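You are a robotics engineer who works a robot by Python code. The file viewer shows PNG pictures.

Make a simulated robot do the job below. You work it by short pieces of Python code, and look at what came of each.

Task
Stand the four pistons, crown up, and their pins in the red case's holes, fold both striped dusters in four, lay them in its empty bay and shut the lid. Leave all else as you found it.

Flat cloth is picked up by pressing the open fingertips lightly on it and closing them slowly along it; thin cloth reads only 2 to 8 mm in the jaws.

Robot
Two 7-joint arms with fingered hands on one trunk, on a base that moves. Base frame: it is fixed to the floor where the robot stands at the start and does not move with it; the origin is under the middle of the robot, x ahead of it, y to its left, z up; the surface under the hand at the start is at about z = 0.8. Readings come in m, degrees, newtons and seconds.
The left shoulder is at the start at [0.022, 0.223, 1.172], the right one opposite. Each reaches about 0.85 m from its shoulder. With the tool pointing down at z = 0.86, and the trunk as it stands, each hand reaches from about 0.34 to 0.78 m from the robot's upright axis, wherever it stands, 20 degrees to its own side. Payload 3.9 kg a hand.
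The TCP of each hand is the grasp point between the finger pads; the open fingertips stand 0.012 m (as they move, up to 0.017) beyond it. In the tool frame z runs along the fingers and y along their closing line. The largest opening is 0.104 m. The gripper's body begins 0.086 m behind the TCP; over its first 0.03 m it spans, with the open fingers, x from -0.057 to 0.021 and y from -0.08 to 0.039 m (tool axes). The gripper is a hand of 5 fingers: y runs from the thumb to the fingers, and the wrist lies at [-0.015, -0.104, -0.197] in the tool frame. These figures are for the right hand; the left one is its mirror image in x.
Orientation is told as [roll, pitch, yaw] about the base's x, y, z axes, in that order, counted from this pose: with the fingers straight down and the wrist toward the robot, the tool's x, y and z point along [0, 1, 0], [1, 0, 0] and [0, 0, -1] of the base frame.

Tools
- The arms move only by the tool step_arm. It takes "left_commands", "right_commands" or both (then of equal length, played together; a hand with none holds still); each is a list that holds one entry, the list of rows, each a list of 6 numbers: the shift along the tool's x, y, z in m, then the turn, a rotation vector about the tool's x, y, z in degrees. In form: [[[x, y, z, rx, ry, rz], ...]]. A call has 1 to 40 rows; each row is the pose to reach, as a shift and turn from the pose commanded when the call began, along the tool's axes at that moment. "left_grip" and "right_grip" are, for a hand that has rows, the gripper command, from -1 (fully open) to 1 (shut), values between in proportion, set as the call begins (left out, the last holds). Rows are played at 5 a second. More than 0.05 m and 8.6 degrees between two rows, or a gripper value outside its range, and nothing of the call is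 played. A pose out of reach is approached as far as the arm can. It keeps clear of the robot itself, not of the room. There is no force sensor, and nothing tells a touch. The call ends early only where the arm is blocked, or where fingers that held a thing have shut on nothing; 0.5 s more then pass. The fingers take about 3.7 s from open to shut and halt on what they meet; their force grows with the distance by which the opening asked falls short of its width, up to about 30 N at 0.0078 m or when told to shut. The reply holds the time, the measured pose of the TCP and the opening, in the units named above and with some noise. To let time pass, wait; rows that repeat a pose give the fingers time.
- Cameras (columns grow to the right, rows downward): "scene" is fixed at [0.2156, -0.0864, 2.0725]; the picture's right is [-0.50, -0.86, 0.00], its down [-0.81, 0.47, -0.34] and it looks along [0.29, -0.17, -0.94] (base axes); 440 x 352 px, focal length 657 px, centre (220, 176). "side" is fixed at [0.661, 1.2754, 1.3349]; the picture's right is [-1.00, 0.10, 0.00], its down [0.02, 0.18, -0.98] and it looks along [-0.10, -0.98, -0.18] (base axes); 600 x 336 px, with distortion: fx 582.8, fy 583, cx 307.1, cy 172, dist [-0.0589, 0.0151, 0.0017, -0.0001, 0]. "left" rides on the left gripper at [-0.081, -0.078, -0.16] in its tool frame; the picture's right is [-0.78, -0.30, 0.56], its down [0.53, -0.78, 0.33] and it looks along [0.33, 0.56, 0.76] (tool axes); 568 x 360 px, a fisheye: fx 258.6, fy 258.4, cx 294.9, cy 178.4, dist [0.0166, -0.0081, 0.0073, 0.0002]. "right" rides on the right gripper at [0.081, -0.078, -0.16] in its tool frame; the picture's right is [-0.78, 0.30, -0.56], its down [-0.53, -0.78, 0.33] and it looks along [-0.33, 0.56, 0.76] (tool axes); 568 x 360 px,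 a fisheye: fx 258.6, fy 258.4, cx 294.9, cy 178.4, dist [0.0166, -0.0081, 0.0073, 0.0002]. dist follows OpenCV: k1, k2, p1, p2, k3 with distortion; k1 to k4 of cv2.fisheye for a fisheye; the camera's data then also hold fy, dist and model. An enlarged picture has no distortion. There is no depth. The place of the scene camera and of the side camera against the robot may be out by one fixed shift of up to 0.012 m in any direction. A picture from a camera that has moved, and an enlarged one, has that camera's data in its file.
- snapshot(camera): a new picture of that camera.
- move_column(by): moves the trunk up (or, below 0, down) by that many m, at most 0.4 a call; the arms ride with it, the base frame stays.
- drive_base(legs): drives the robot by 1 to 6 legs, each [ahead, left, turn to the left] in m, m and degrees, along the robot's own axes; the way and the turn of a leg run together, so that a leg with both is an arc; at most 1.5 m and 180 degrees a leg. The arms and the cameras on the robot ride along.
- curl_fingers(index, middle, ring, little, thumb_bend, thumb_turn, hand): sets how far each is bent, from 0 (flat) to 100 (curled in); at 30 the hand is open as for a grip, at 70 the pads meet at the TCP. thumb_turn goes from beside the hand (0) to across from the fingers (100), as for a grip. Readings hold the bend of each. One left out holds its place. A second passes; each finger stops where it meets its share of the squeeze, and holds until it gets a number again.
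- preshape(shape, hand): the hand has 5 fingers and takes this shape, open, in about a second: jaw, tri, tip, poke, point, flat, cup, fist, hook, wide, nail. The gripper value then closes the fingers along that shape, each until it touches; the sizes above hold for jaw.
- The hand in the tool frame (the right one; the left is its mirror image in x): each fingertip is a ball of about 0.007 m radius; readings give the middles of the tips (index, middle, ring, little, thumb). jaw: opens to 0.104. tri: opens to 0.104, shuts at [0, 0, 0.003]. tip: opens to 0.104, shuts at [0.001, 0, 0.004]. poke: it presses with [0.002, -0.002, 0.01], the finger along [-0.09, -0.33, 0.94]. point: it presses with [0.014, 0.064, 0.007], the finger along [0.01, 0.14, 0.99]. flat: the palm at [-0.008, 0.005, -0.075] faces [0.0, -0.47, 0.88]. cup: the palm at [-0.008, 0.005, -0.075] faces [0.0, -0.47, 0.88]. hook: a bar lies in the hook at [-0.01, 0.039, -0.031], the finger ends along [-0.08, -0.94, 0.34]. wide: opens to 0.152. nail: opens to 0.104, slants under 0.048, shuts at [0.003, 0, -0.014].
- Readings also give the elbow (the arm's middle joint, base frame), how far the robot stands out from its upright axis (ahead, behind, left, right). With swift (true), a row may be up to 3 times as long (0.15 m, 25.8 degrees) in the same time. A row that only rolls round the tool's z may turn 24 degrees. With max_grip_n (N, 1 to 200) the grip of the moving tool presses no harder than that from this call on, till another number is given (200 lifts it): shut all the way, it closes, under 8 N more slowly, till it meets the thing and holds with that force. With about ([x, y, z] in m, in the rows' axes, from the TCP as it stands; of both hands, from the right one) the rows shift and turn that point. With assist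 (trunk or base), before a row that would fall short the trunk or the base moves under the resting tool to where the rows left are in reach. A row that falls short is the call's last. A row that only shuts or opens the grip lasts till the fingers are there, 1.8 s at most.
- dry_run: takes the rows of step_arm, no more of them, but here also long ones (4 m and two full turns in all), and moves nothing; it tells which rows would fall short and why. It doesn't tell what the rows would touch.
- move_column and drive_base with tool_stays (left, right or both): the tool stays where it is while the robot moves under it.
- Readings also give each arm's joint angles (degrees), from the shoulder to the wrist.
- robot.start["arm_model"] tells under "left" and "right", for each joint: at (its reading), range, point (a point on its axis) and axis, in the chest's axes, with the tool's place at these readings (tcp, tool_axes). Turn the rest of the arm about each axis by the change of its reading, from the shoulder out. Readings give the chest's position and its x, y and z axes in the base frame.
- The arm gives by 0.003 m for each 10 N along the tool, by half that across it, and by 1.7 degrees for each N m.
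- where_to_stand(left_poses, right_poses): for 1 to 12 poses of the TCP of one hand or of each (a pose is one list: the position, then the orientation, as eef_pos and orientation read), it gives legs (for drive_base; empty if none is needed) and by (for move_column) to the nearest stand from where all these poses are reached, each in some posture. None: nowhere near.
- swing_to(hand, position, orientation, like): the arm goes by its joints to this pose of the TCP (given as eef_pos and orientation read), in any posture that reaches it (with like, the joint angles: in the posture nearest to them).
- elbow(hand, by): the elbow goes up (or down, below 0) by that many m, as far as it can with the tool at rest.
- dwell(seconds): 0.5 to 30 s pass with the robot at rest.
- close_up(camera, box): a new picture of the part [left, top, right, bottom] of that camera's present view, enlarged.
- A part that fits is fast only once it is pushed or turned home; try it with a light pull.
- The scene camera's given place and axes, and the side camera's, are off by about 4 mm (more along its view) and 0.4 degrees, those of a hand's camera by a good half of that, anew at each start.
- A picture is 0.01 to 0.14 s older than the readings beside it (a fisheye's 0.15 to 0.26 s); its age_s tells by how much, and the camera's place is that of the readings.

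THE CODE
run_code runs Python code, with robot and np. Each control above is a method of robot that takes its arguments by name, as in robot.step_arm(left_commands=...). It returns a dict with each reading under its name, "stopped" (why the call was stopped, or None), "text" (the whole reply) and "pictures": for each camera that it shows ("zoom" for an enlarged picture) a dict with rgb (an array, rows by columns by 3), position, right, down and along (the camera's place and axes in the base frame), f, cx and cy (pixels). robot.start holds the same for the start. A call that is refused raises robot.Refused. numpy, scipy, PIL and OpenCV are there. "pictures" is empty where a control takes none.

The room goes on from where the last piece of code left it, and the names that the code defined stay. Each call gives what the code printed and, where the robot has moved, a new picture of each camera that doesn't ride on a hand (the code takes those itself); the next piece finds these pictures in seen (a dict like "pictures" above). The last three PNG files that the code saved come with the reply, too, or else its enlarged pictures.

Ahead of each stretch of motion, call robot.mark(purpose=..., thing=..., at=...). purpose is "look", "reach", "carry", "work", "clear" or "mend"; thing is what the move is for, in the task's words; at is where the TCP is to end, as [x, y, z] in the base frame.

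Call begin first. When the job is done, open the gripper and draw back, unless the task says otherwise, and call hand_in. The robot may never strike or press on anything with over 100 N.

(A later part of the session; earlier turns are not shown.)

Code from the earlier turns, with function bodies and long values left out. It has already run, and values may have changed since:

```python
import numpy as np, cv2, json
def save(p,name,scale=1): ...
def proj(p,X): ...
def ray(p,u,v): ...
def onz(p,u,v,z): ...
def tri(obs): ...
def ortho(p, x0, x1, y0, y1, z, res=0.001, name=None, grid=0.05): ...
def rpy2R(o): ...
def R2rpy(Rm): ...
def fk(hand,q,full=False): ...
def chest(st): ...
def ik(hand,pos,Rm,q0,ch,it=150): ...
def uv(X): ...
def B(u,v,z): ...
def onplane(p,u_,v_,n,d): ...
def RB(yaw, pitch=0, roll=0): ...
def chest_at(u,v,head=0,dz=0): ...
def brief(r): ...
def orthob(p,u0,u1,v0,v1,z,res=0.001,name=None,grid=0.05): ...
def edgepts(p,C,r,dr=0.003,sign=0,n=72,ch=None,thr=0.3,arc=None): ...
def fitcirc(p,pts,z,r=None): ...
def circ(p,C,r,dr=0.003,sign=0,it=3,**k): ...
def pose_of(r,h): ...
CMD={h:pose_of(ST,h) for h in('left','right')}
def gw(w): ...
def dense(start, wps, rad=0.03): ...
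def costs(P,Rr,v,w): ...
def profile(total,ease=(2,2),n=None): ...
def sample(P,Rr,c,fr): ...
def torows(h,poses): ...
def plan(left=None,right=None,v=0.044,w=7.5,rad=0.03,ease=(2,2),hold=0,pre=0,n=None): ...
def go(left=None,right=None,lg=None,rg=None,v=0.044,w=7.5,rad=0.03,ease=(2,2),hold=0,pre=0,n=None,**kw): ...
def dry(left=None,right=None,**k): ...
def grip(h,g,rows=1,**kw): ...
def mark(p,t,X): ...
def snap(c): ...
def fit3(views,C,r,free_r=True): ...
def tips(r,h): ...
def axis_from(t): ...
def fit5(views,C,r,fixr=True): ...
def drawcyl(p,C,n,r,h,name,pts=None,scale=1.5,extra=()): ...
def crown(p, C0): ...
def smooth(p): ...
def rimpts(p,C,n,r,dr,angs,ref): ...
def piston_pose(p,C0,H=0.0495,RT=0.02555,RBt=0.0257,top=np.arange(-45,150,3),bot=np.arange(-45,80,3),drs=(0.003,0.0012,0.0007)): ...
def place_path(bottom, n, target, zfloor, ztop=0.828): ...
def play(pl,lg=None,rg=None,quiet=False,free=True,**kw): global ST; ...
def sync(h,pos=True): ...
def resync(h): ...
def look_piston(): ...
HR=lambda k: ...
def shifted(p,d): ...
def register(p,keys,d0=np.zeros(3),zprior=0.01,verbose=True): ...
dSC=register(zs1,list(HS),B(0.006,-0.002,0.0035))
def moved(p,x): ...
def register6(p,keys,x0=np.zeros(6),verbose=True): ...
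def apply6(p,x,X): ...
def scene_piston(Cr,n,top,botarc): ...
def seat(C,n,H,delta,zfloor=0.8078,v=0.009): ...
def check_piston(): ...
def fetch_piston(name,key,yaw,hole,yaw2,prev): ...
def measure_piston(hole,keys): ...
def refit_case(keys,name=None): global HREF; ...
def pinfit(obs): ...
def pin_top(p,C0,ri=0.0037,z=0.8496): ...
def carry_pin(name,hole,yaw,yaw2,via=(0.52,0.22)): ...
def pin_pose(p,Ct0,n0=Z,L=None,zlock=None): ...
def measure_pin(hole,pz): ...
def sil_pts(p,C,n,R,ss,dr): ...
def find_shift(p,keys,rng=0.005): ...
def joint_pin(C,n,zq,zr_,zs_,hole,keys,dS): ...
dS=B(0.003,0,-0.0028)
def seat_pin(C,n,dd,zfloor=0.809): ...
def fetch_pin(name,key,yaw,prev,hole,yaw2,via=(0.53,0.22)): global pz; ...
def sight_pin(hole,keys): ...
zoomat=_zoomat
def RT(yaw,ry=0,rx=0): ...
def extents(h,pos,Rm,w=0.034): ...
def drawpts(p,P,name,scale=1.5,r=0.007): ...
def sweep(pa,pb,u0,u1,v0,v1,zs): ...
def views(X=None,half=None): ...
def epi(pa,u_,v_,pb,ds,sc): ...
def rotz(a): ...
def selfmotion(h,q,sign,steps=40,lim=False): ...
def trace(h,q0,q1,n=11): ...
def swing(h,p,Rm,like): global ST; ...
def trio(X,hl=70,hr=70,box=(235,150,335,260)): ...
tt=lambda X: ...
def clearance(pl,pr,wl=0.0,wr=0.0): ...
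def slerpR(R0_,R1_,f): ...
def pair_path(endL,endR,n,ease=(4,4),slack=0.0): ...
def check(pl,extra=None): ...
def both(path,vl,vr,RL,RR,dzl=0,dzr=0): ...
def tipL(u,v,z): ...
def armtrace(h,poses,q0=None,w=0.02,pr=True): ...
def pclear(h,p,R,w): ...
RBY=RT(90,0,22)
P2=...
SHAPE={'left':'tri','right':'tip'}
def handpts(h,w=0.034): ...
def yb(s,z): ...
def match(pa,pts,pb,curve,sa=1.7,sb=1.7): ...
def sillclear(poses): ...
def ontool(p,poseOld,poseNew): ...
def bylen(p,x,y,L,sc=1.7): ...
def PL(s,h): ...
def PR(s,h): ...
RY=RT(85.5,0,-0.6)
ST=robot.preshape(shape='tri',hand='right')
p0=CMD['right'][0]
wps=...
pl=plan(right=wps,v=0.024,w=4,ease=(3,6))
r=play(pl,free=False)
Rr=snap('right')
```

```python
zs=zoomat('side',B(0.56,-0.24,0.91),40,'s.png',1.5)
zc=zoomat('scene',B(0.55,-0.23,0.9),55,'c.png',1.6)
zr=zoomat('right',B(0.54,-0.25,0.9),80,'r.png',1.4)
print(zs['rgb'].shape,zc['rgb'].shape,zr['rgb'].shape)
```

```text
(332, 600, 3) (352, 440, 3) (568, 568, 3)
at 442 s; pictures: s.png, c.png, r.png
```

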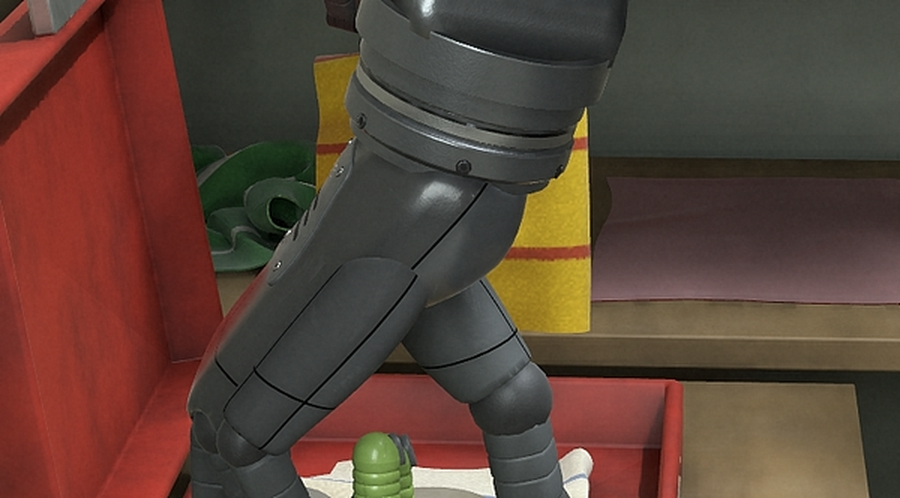

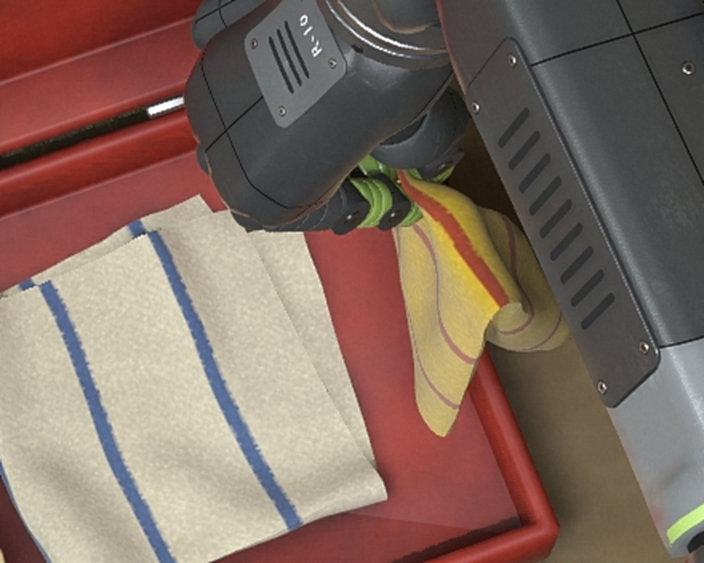

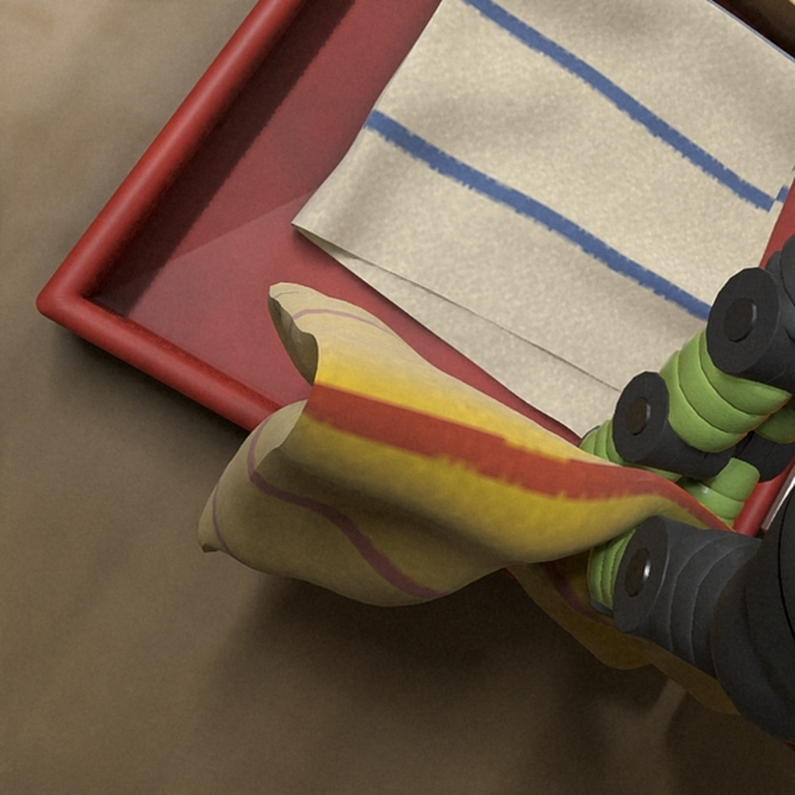

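```python
a=shifted(zr,B(0.003,0.002,0)); c=shifted(zc,dSC); s=shifted(zs,dS)
X,e=tri([(a,273/1.4,287/1.4),(c,443/1.6,436/1.6),(s,588/1.5,332/1.5)]); print(uv(X).round(4),np.round(e,4))
X,e=tri([(a,310/1.4,403/1.4),(c,503/1.6,304/1.6)]); print('top near',uv(X).round(4),np.round(e,4))
X,e=tri([(a,253/1.4,475/1.4),(c,527/1.6,322/1.6)]); print('thumb stripe',uv(X).round(4),np.round(e,4))
for z in (0.87,0.88,0.90):
    print(z,[uv(onz(a,x/1.4,y/1.4,z)).round(3).tolist() for x,y in ((203,550),(390,605),(620,668),(735,712))])
for x,y in ((315,58),(316,145),(588,332),(500,332),(588,253),(588,143)):
    D=ray(s,x/1.5,y/1.5); o=np.array(s['position']); t=(-0.245-uv(o)[1])/uv(D)[1]; print(uv(o+t*D).round(3))
orthob(shifted(zoomat('scene',B(0.56,-0.17,0.82),70,None),dSC),0.44,0.70,-0.30,-0.04,0.815,0.0004,'c.png',0.02)
```

```text
[ 0.5002 -0.2469  0.8685] [0.0018 0.0017 0.0005]
top near [ 0.5101 -0.265   0.9785] [0.0002 0.0002]
thumb stripe [ 0.5182 -0.285   0.9068] [0.0008 0.0008]
0.87 [[0.522, -0.31, 0.87], [0.569, -0.302, 0.87], [0.635, -0.289, 0.87], [0.674, -0.285, 0.87]]
0.88 [[0.521, -0.308, 0.88], [0.566, -0.3, 0.88], [0.63, -0.288, 0.88], [0.668, -0.285, 0.88]]
0.9 [[0.518, -0.305, 0.9], [0.56, -0.298, 0.9], [0.62, -0.286, 0.9], [0.655, -0.283, 0.9]]
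[ 0.625 -0.245  0.996]
[ 0.625 -0.245  0.956]
[ 0.5   -0.245  0.87 ]
[ 0.54  -0.245  0.869]
[ 0.5   -0.245  0.907]
[ 0.5   -0.245  0.958]
at 442 s; pictures: c.png
```

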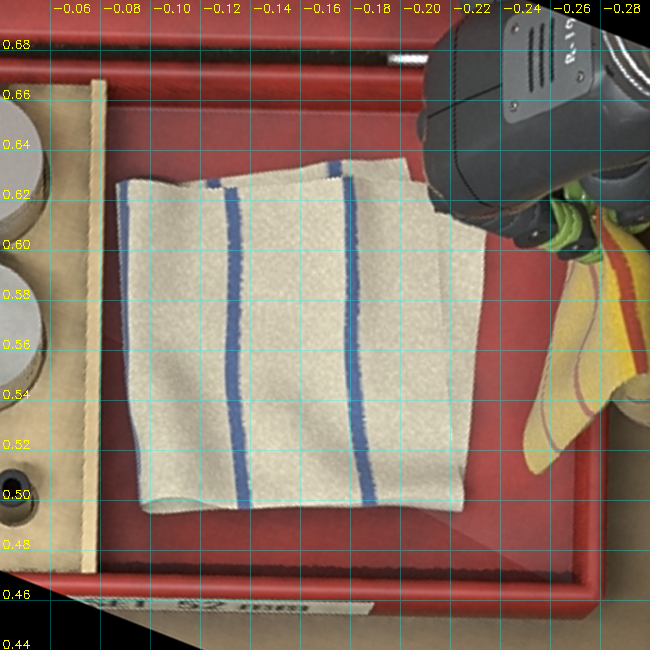

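```python
wps=[(B(0.5625,-0.243,0.940),RBY,0.012),(B(0.5625,-0.230,0.921),RBY,0.012),(B(0.5625,-0.190,0.885),RBY,0.02),(B(0.5625,-0.146,0.847),RBY)]
for w in wps: print(pclear('right',w[0],w[1],0.005))
pl=plan(right=wps,v=0.012,w=4,ease=(2,4)); print(len(pl['right'])); check(pl)
mark('carry','yellow striped duster',wps[-1][0])
r=play(pl,free=False)
Rr=snap('right'); save(Rr,'r.png',1.5)
zc=zoomat('scene',B(0.55,-0.18,0.83),60,'c.png',1.6)
zs=zoomat('side',B(0.56,-0.2,0.85),40,'s.png',1.3)
```

```text
{'div': 0.1681, 'pist': 0.1671, 'rwall': 0.0922, 'floor': 0.1177, 'lid': 0.0385, 'front': 0.118}
{'div': 0.1456, 'pist': 0.1459, 'rwall': 0.0797, 'floor': 0.0987, 'lid': 0.0385, 'front': 0.1043}
{'div': 0.0918, 'pist': 0.0937, 'rwall': 0.0746, 'floor': 0.0627, 'lid': 0.0385, 'front': 0.0837}
{'div': 0.0338, 'pist': 0.0403, 'rwall': 0.103, 'floor': 0.0247, 'lid': 0.0346, 'front': 0.0745}
19
min clearance 0.478
every row is in reach
right 19 rows -> [ 0.5622 -0.1459  0.8475] err mm [-0.3  0.1  0.5] deg [-0.1  0.1 -0. ] w 0.0 q [90, 62, -106, 81, 107, -68, -76]
at 446 s; pictures: scene, side, r.png, c.png, s.png
```

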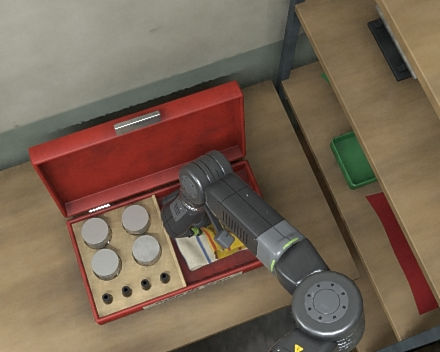

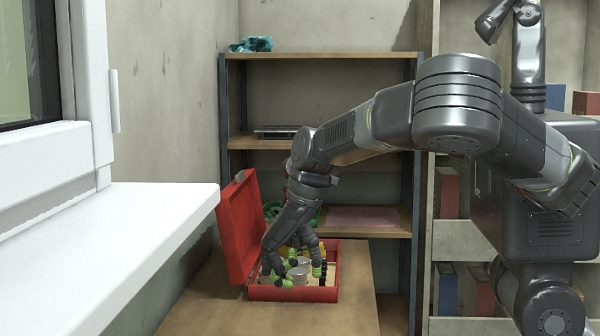

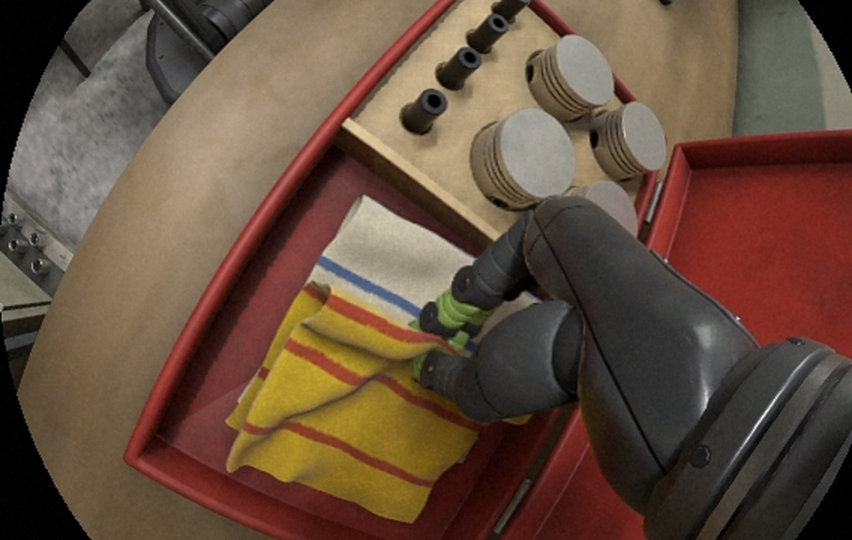

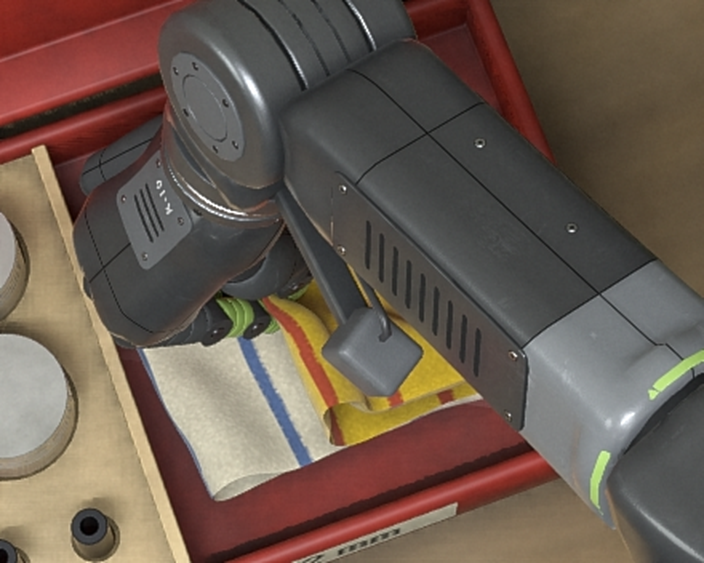

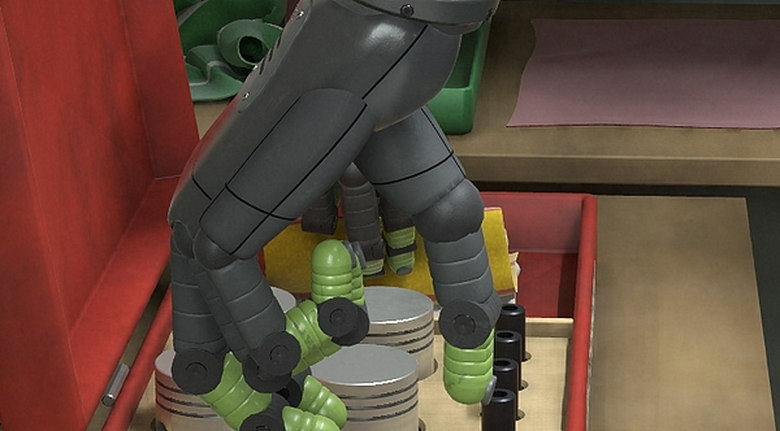

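```python
zr=zoomat('right',B(0.55,-0.19,0.825),110,'r.png',1.5)
a=shifted(zr,B(0.003,0.002,0)); c=shifted(zc,dSC)
orthob(a,0.46,0.68,-0.29,-0.07,0.822,0.0003,'o.png',0.02)
orthob(c,0.46,0.68,-0.29,-0.07,0.822,0.0003,'c.png',0.02)
```

```text
at 446 s; pictures: r.png, o.png, c.png
```

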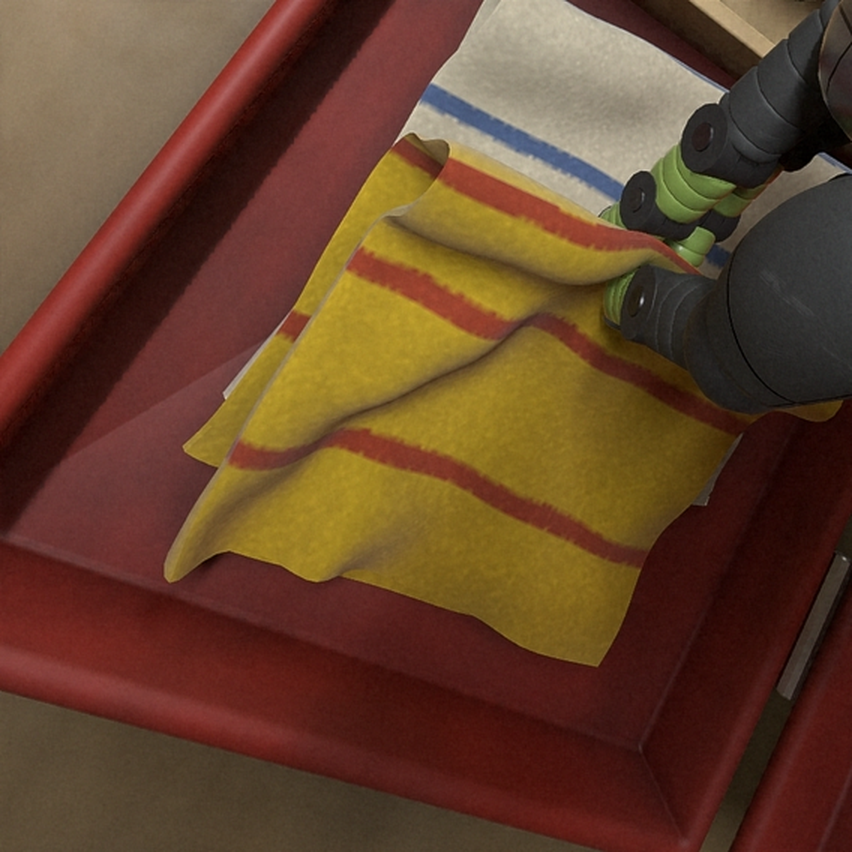

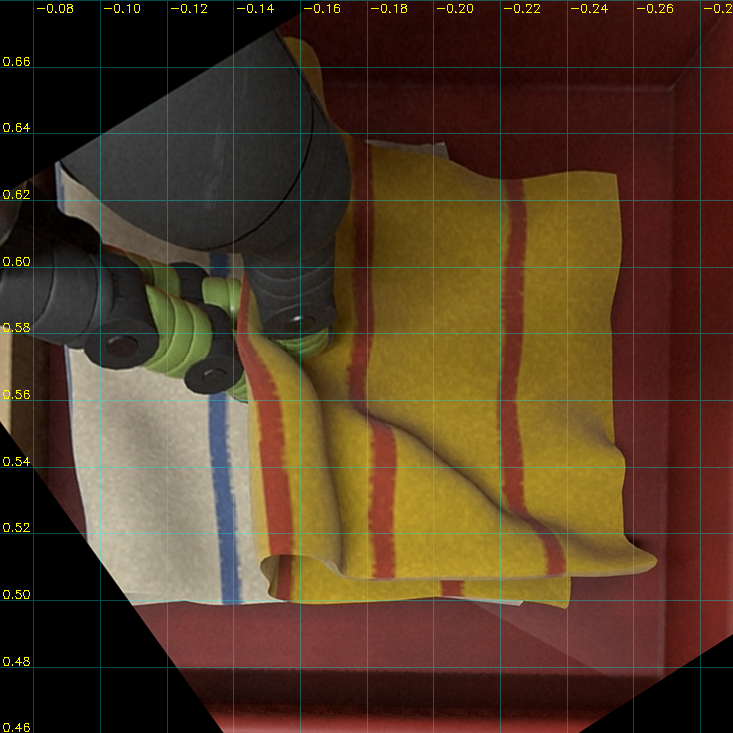

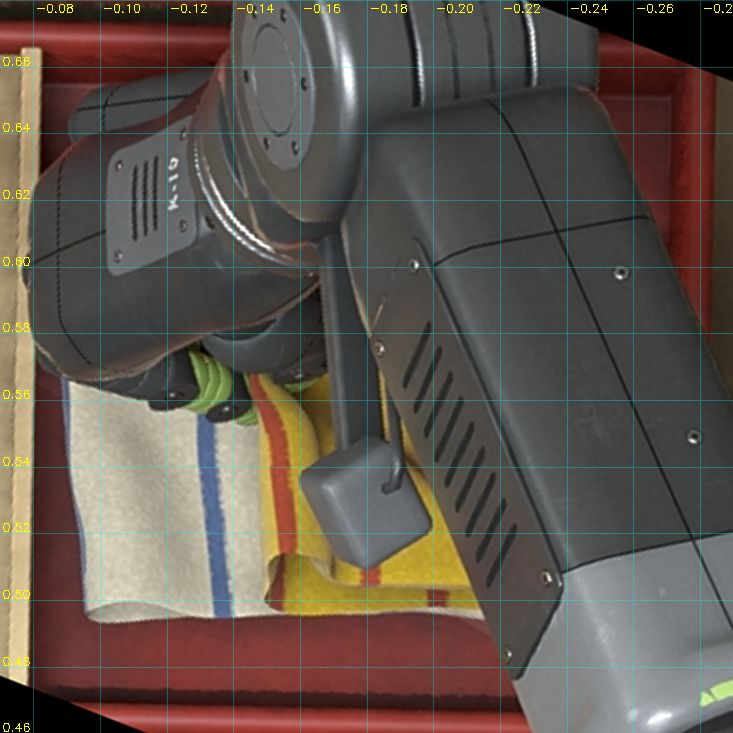

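```python
dz=B(0.0015,0,0.009)
Q1=[(B(0.5625,-0.143,0.8465),RBY),(B(0.5625,-0.137,0.845),RT(90,0,21.5)),(B(0.5625,-0.131,0.8435),RT(90,0,20)),(B(0.5625,-0.126,0.8425),RT(90,0,18.5)),(B(0.5625,-0.123,0.842),RT(90,0,17))]
Q2=[(w[0]+dz,w[1]) for w in P2]
for p,R in Q1: print(pclear('right',p,R,0.005))
for (p,R),w_ in zip(Q2,[0.006,0.012,0.017,0.023]+[0.026]*7): print(uv(p).round(3),pclear('right',p,R,w_))
mark('carry','yellow striped duster',Q1[-1][0])
r=play({'right':Q1},free=False)
zr=zoomat('right',B(0.55,-0.18,0.825),110,'r.png',1.5)
a=shifted(zr,B(0.003,0.002,0))
orthob(a,0.46,0.68,-0.29,-0.07,0.822,0.0003,'o.png',0.02)
```

```text
{'div': 0.0315, 'pist': 0.0372, 'rwall': 0.1059, 'floor': 0.0242, 'lid': 0.0345, 'front': 0.0745}
{'div': 0.027, 'pist': 0.0313, 'rwall': 0.1117, 'floor': 0.0228, 'lid': 0.0341, 'front': 0.0743}
{'div': 0.0238, 'pist': 0.0257, 'rwall': 0.1174, 'floor': 0.0215, 'lid': 0.0337, 'front': 0.0742}
{'div': 0.0214, 'pist': 0.0212, 'rwall': 0.1215, 'floor': 0.0207, 'lid': 0.0334, 'front': 0.0742}
{'div': 0.0191, 'pist': 0.0188, 'rwall': 0.1237, 'floor': 0.0204, 'lid': 0.0332, 'front': 0.0742}
[ 0.562 -0.123  0.843] {'div': 0.0204, 'pist': 0.0204, 'rwall': 0.1222, 'floor': 0.0217, 'lid': 0.033, 'front': 0.0745}
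[ 0.562 -0.123  0.844] {'div': 0.0201, 'pist': 0.023, 'rwall': 0.118, 'floor': 0.0228, 'lid': 0.0327, 'front': 0.0745}
[ 0.562 -0.123  0.845] {'div': 0.0209, 'pist': 0.0258, 'rwall': 0.1143, 'floor': 0.0244, 'lid': 0.0325, 'front': 0.0745}
[ 0.562 -0.122  0.846] {'div': 0.0203, 'pist': 0.0259, 'rwall': 0.1113, 'floor': 0.026, 'lid': 0.0325, 'front': 0.0746}
[ 0.562 -0.118  0.847] {'div': 0.0158, 'pist': 0.0211, 'rwall': 0.1128, 'floor': 0.028, 'lid': 0.0325, 'front': 0.0747}
[ 0.562 -0.111  0.851] {'div': 0.0135, 'pist': 0.016, 'rwall': 0.1194, 'floor': 0.033, 'lid': 0.0325, 'front': 0.0751}
[ 0.562 -0.104  0.861] {'div': 0.02, 'pist': 0.0162, 'rwall': 0.1282, 'floor': 0.0426, 'lid': 0.0325, 'front': 0.077}
[ 0.562 -0.098  0.881] {'div': 0.0394, 'pist': 0.0214, 'rwall': 0.1406, 'floor': 0.0626, 'lid': 0.035, 'front': 0.084}
[ 0.562 -0.09   0.909] {'div': 0.0671, 'pist': 0.0425, 'rwall': 0.1608, 'floor': 0.091, 'lid': 0.0385, 'front': 0.0992}
[ 0.562 -0.075  0.934] {'div': 0.091, 'pist': 0.065, 'rwall': 0.1873, 'floor': 0.115, 'lid': 0.0385, 'front': 0.1159}
[ 0.562 -0.065  0.944] {'div': 0.101, 'pist': 0.075, 'rwall': 0.2009, 'floor': 0.125, 'lid': 0.0385, 'front': 0.1236}
right 5 rows -> [ 0.5627 -0.122   0.8427] err mm [0.2 1.  0.7] deg [-0.  -0.3 -0.1] w 0.0 q [88, 61, -103, 81, 111, -66, -77]
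at 448 s; pictures: scene, side, r.png, o.png
```

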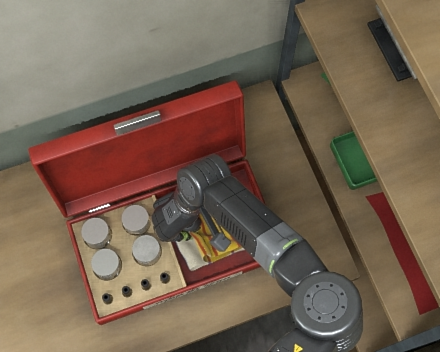

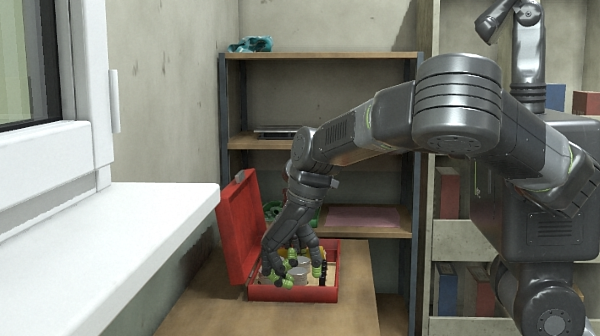

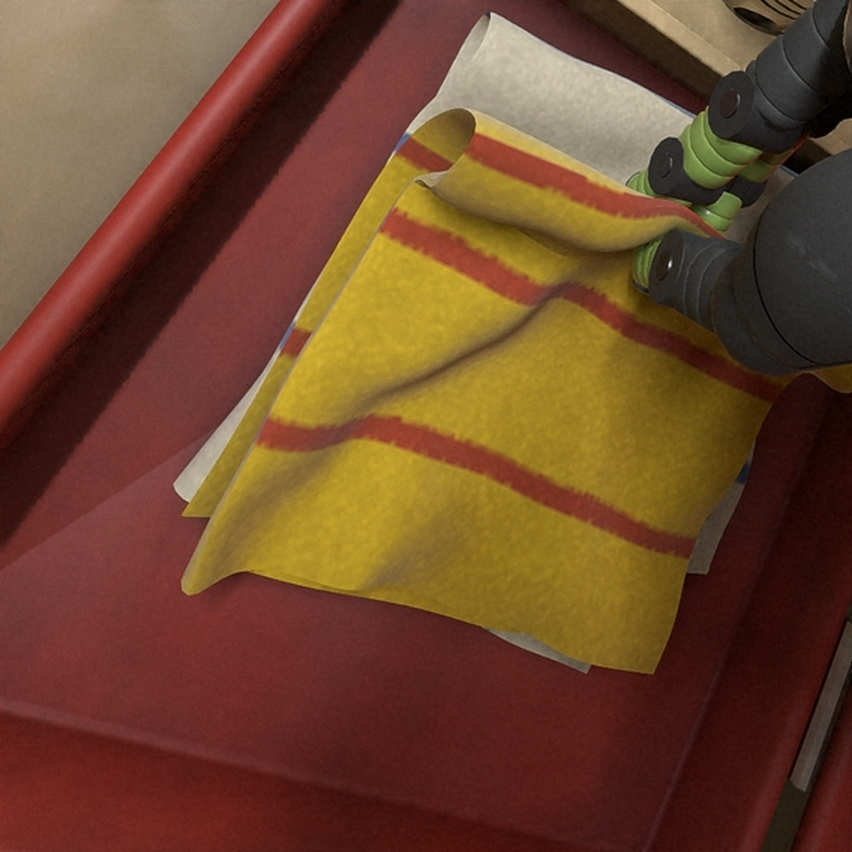

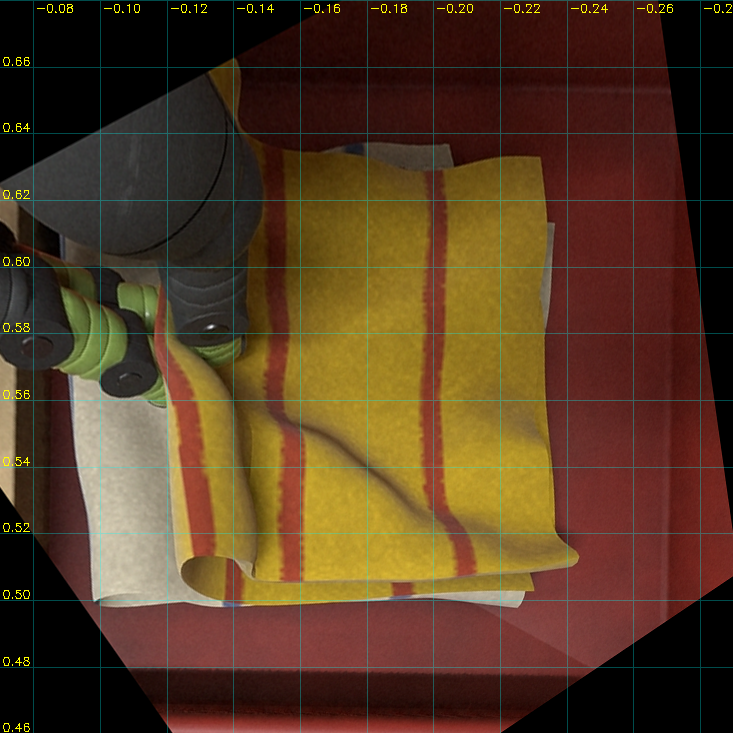

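```python
mark('clear','yellow striped duster',Q2[-1][0])
r=play({'right':Q2},rg=gw(0.026),free=False)
zr=zoomat('right',B(0.56,-0.17,0.825),100,'r.png',1.5)
a=shifted(zr,B(0.003,0.002,0))
orthob(a,0.46,0.68,-0.29,-0.07,0.825,0.0003,'o.png',0.02)
zc=zoomat('scene',B(0.55,-0.18,0.83),60,'c.png',1.6)
```

```text
right 11 rows -> [ 0.5626 -0.0641  0.9444] err mm [0.1 0.9 0.4] deg [ 0.   0.  -0.1] w 0.0238 q [93, 64, -96, 84, 127, -74, -77]
at 450 s; pictures: scene, side, r.png, o.png, c.png
```

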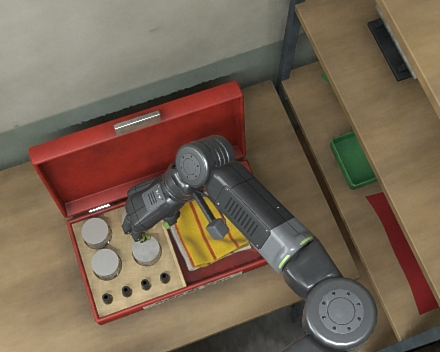

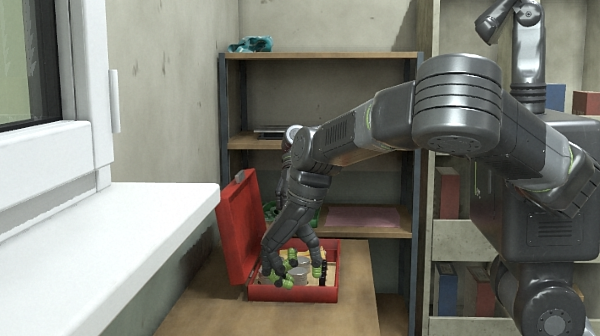

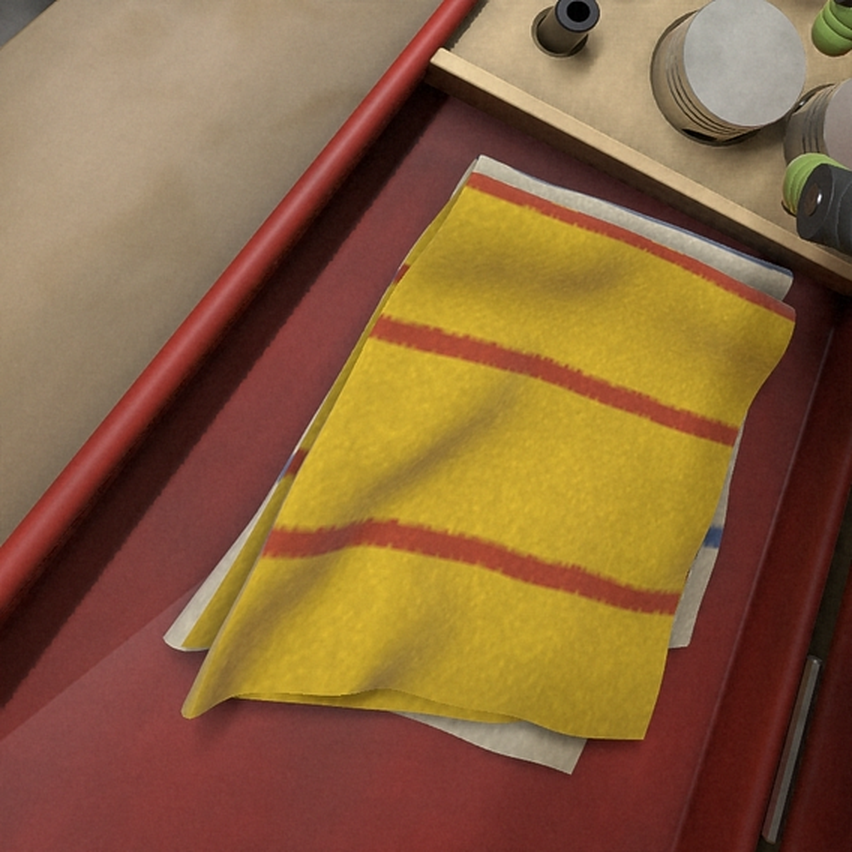

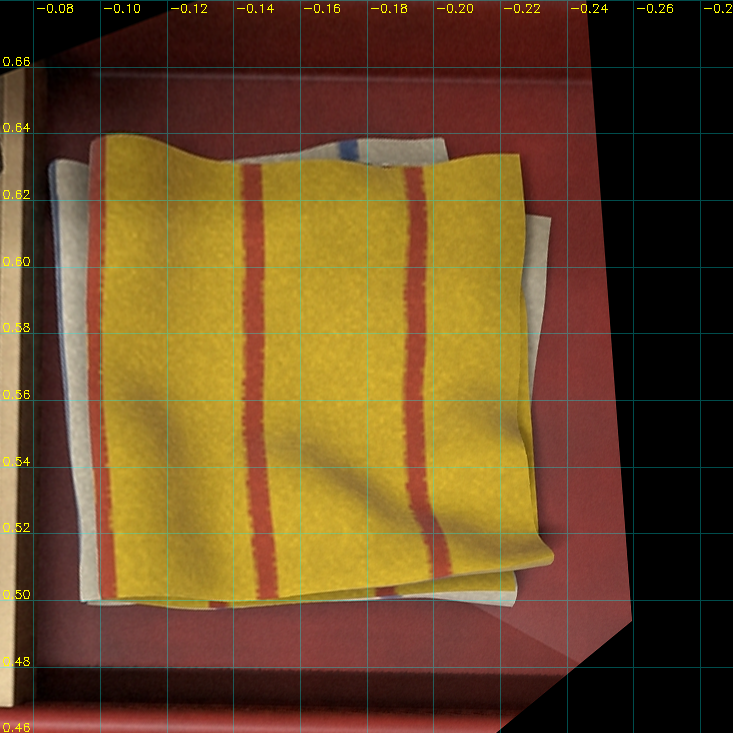

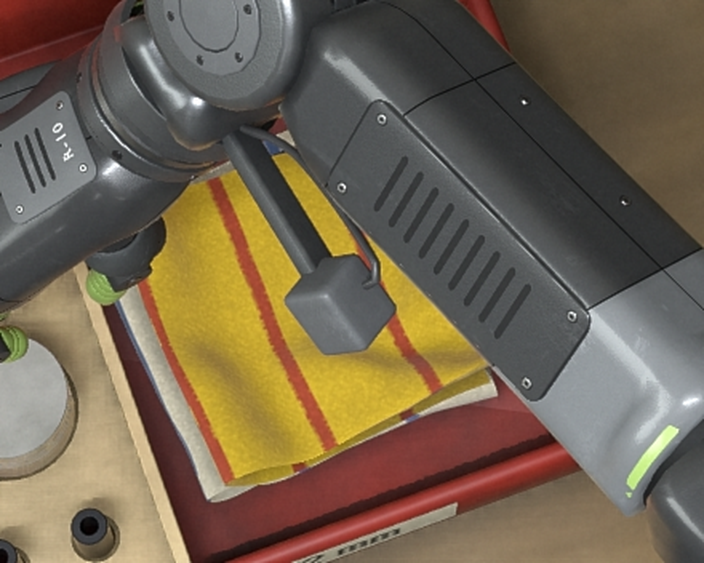

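```python
Rr=snap('right'); save(Rr,'r.png',1.5)
zc=zoomat('scene',B(0.73,-0.08,1.04),36,'c.png',1.8)
zs=zoomat('side',B(0.72,0.0,0.98),55,'s.png',1.6)
print(zc['rgb'].shape,zs['rgb'].shape)
```

```text
(352, 440, 3) (332, 600, 3)
at 450 s; pictures: r.png, c.png, s.png
```

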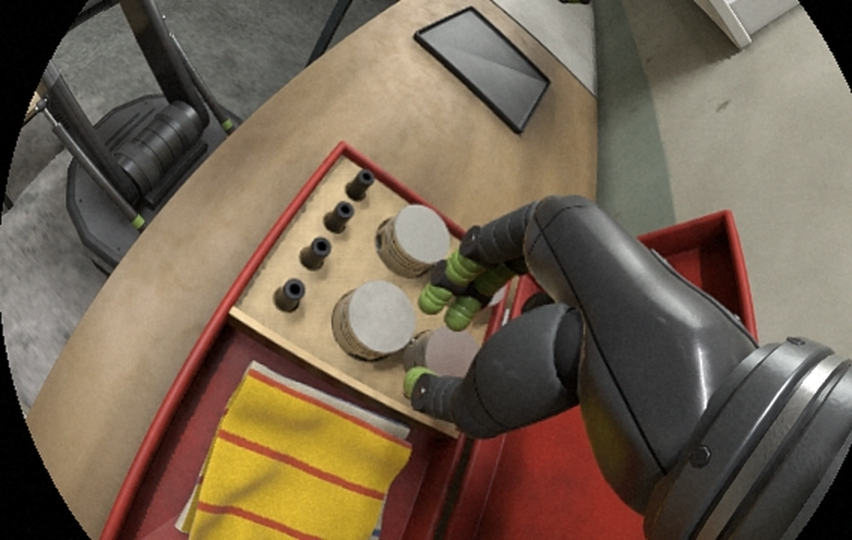

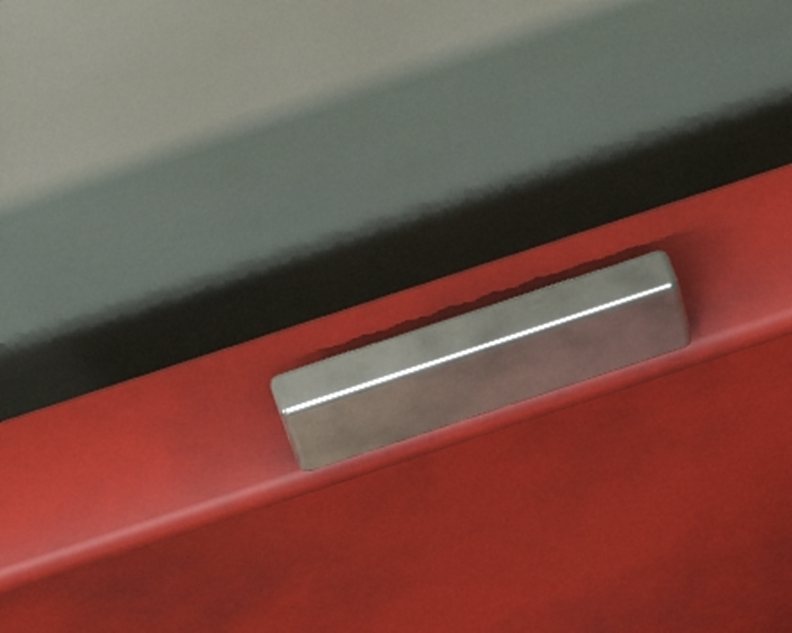

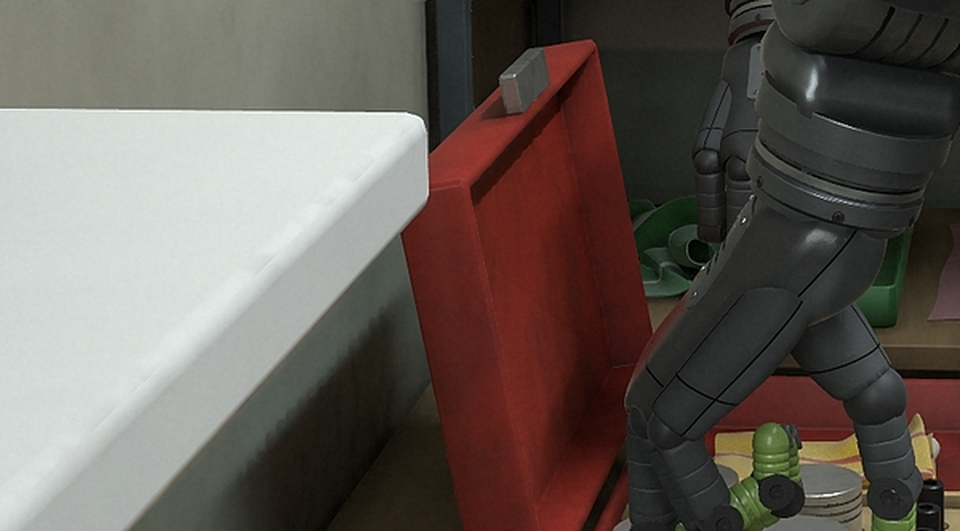

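```python
s=shifted(zs,dS); c=shifted(zc,dSC)
for n,a_,b_ in(('L top far',(499,79),(270,379)),('L top near',(515,76),(284,412)),('L bot near',(523,111),(302,471)),('R top far',(528,50),(665,250)),('R top near',(543,48),(672,285)),('R bot near',(550,82),(690,345))):
    X,e=tri([(s,a_[0]/1.6,a_[1]/1.6),(c,b_[0]/1.8,b_[1]/1.8)]); print(n,uv(X).round(4),np.round(e,4))
zc2=zoomat('scene',B(0.70,0.05,0.93),50,'c.png',1.8)
zs2=zoomat('side',B(0.70,0.08,0.86),36,'s.png',1.6)
zr2=zoomat('right',B(0.67,-0.21,0.84),60,'r.png',1.4)
```

```text
L top far [ 0.7229 -0.0543  1.0632] [0.0012 0.0012]
L top near [ 0.7145 -0.0547  1.0648] [0.0012 0.0012]
L bot near [ 0.7104 -0.054   1.0464] [0.001 0.001]
R top far [ 0.7209 -0.1339  1.0642] [0.0008 0.0008]
R top near [ 0.7125 -0.1325  1.0657] [0.001 0.001]
R bot near [ 0.7087 -0.1329  1.0466] [0.0005 0.0005]
at 450 s; pictures: c.png, s.png, r.png
```

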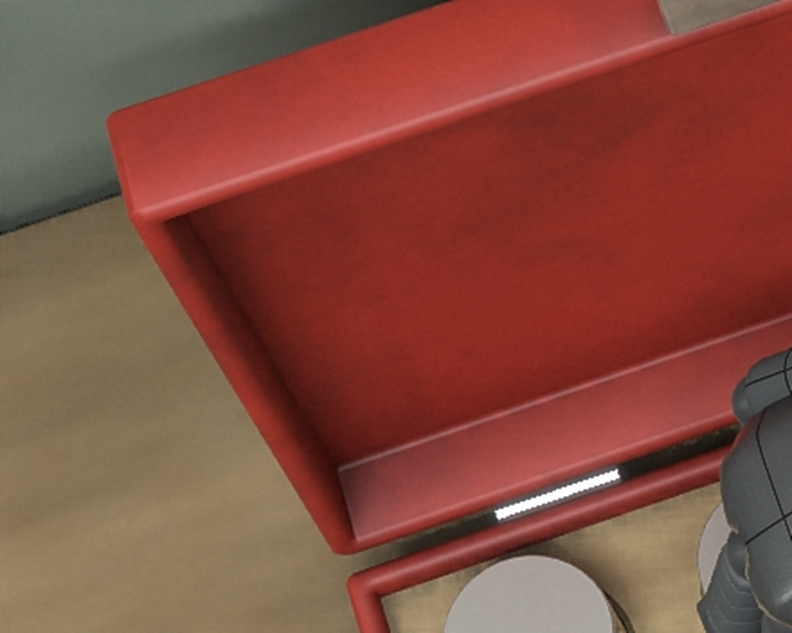

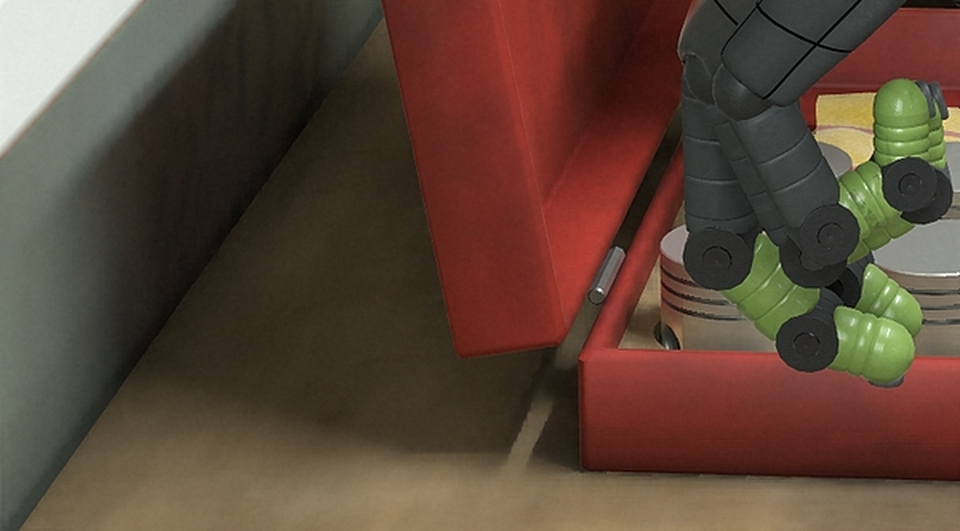

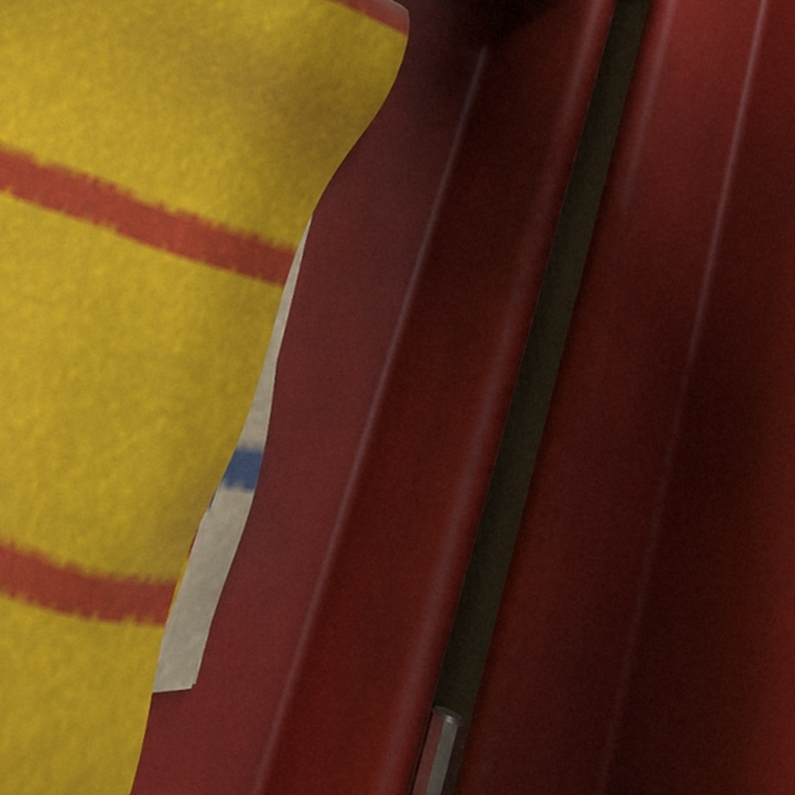

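```python
s2=shifted(zs2,dS); c2=shifted(zc2,dSC)
for n,sp,a_,b_ in(('hinge L',s2,(596,297),(496,518)),('hinge R',s2,(617,252),(619,476)),('lid rim top L',s,(466,183),(137,217)),('lid rim bot L',s2,(558,345),(340,552)),('case back L',s2,(583,360),(353,581))):
    X,e=tri([(sp,a_[0]/1.6,a_[1]/1.6),(c2,b_[0]/1.8,b_[1]/1.8)]); print(n,uv(X).round(4),np.round(e,4))
a=shifted(zr2,B(0.003,0.002,0)); print(uv(onz(a,447/1.4,716/1.4,0.837)).round(4))
zc3=zoomat('scene',B(0.70,-0.22,0.93),55,'c.png',1.8)
for x,y in ((459,357),(583,470)):
    D=ray(s2,x/1.6,y/1.6); o=np.array(s2['position']); t=(0.1-uv(o)[1])/uv(D)[1]; print(uv(o+t*D).round(4))
print(uv(onz(c2,110/1.8,118/1.8,1.037)).round(4))
print(ST['text'][:1800])
```

```text
hinge L [0.6731 0.0479 0.8371] [0.0004 0.0004]
hinge R [0.672  0.0081 0.8381] [0.0002 0.0002]
lid rim top L [0.7129 0.0944 1.0422] [0.002 0.002]
lid rim bot L [0.6785 0.0958 0.8394] [0.0012 0.0012]
case back L [0.6704 0.0954 0.8343] [0.0008 0.0008]
[ 0.6804 -0.1963  0.837 ]
[0.7081 0.1    0.8359]
[0.6695 0.1    0.7993]
[0.7477 0.0944 1.037 ]
time: 450.3
left_eef_pos: [0.5799, 0.3451, 0.9895]
left_orientation: [-5.5, 20.2, -10.9]
left_width: 0.0332
left_shape: tri
left_bend: [57.0, 57.0, 95.0, 96.0, 57.0, 100.0]
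left_fingertips: [[-0.0089, 0.0238, 0.0043], [0.0093, 0.0231, 0.0042], [0.0249, -0.0077, -0.056], [0.036, -0.0083, -0.062], [0.0003, -0.0256, 0.0033]]
left_joint angles: [126.5, 45.8, -125.8, 115.6, -86.2, 59.5, -114.4]
left_elbow: [0.429, 0.646, 1.298]
right_eef_pos: [0.5462, -0.1494, 0.9444]
right_orientation: [0.0, 0.0, 81.1]
right_width: 0.0238
right_shape: tri
right_bend: [60.0, 60.0, 95.0, 96.0, 61.0, 100.0]
right_fingertips: [[0.0084, 0.0198, 0.0046], [-0.0075, 0.0199, 0.0038], [-0.0248, -0.0072, -0.0557], [-0.0366, -0.0081, -0.062], [0.0001, -0.0211, 0.0032]]
right_joint angles: [93.1, 63.9, -96.5, 83.5, 127.1, -73.6, -77.3]
right_elbow: [0.245, -0.292, 1.173]
right joints allow a turn about the tool's z of: [220.0, -110.0]
trunk travel left (down, up): [-0.288, 0.103]
robot x, y, heading: [0.1373, 0.2413, -8.7]
stands out: [0.52, 0.37, 0.52, 0.57]
chest position: [0.1216, 0.2404, 1.1735]
chest axes: [[0.988, -0.1487, -0.0411], [0.1489, 0.9889, 0.0005], [0.0405, -0.0066, 0.9992]]
at 450 s; pictures: c.png
```

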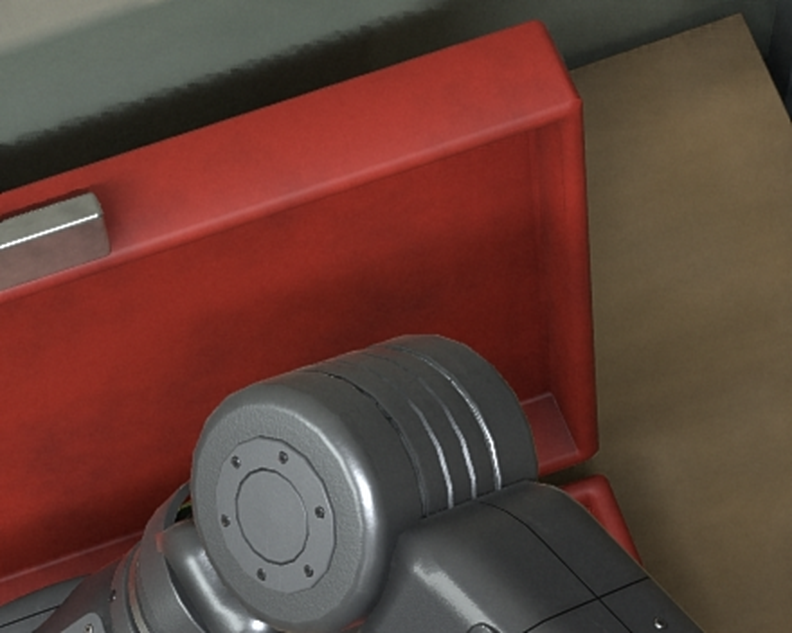

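```python
HG=np.array([0.671,0.837]); TAB=np.array([0.7162,1.057]); vT=-0.0935
rT=np.linalg.norm(TAB-HG); a0=np.degrees(np.arctan2(TAB[1]-HG[1],HG[0]-TAB[0])); print(rT,a0)
YL=91.3
print(uv(RT(YL,20,0)[:,2]).round(2),uv(RT(YL,-20,0)[:,2]).round(2),uv(RT(YL,20,0)[:,1]).round(3))
sg=1 if uv(RT(YL,20,0)[:,2])[0]>0 else -1
def lidpose(a,t0=20,t1=40):
    f=(a0-a)/(a0-2); R=RT(YL,sg*(t0+(t1-t0)*f),0)
    du=-rT*np.cos(np.radians(a)); z=HG[1]+rT*np.sin(np.radians(a))
    dv=(du-(TAB[0]-HG[0]))*np.tan(np.radians(YL-90))
    return B(HG[0]+du,vT+dv,z)-0.0035*R[:,2],R
pre=(lidpose(a0)[0]-0.03*lidpose(a0)[1][:,2],lidpose(a0)[1])
SHAPE['right']='tip'
armtrace('right',[(B(0.60,-0.085,1.06),RT(YL,sg*12,0)),pre]+[lidpose(a) for a in (a0,85,70,55,40,25,12,2)],w=0.08)
armtrace('left',[(B(0.48,0.43,1.10),RT(0,0,15))],w=0.1); print(sillclear([(B(0.48,0.43,1.10),RT(0,0,15))]))
SHAPE['right']='tri'
print(robot.start['arm_model']['right']['range'])
```

```text
0.22459528044907795 101.61011718552064
[-0.34 -0.01 -0.94] [ 0.34  0.01 -0.94] [-0.023  1.     0.   ]
[ 0.6   -0.085  1.06 ] e 0.0 q [103, 64, -91, 79, 126, -80, -80] elb [ 0.28 -0.25  1.2 ] hand [ 0.466 -0.24   1.049] [ 0.645 -0.013  1.306]
[ 0.705 -0.094  1.088] e 0.0 q [103, 47, -89, 50, 127, -83, -94] elb [ 0.36 -0.19  1.22] hand [ 0.552 -0.249  1.077] [ 0.742 -0.022  1.329]
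[ 0.715 -0.094  1.06 ] e 0.0001 q [100, 46, -89, 47, 127, -81, -97] elb [ 0.36 -0.19  1.21] hand [ 0.562 -0.249  1.049] [ 0.753 -0.022  1.301]
[ 0.65  -0.095  1.064] e 0.0 q [101, 62, -89, 74, 125, -73, -89] elb [ 0.29 -0.25  1.2 ] hand [ 0.49  -0.25   1.052] [ 0.685 -0.024  1.301]
[ 0.593 -0.096  1.051] e 0.0 q [100, 75, -89, 92, 124, -67, -87] elb [ 0.23 -0.28  1.19] hand [ 0.427 -0.252  1.04 ] [ 0.625 -0.025  1.284]
[ 0.54  -0.097  1.024] e 0.0 q [98, 86, -90, 106, 122, -60, -88] elb [ 0.17 -0.29  1.18] hand [ 0.369 -0.253  1.013] [ 0.57  -0.026  1.253]
[ 0.497 -0.098  0.984] e 0.0 q [94, 95, -94, 116, 122, -51, -94] elb [ 0.12 -0.29  1.17] hand [ 0.32  -0.255  0.973] [ 0.523 -0.027  1.209]
[ 0.465 -0.099  0.935] e 0.0 q [90, 101, -101, 121, 123, -41, -105] elb [ 0.08 -0.29  1.17] hand [ 0.284 -0.255  0.923] [ 0.489 -0.028  1.154]
[ 0.449 -0.1    0.886] e 0.0 q [87, 102, -111, 121, 127, -31, -119] elb [ 0.08 -0.29  1.17] hand [ 0.264 -0.256  0.875] [ 0.47  -0.028  1.101]
[ 0.444 -0.1    0.848] e 0.0 q [89, 100, -121, 118, 137, -24, -134] elb [ 0.09 -0.29  1.16] hand [ 0.256 -0.256  0.836] [ 0.463 -0.028  1.058]
[0.48 0.43 1.1 ] e 0.0 q [142, 47, -120, 122, -78, 73, -112] elb [0.28 0.71 1.35] hand [0.381 0.327 1.074] [0.569 0.495 1.367]
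([0.115], array([ 143.,   47., -120.,  122.,  -78.,   73., -112.]))
[[-66.0, 170.0], [-23.0, 147.0], [-147.0, 147.0], [2.0, 144.0], [-164.0, 164.0], [-115.0, 115.0], [-172.0, 172.0]]
at 450 s; pictures: none, as the robot has not moved
```

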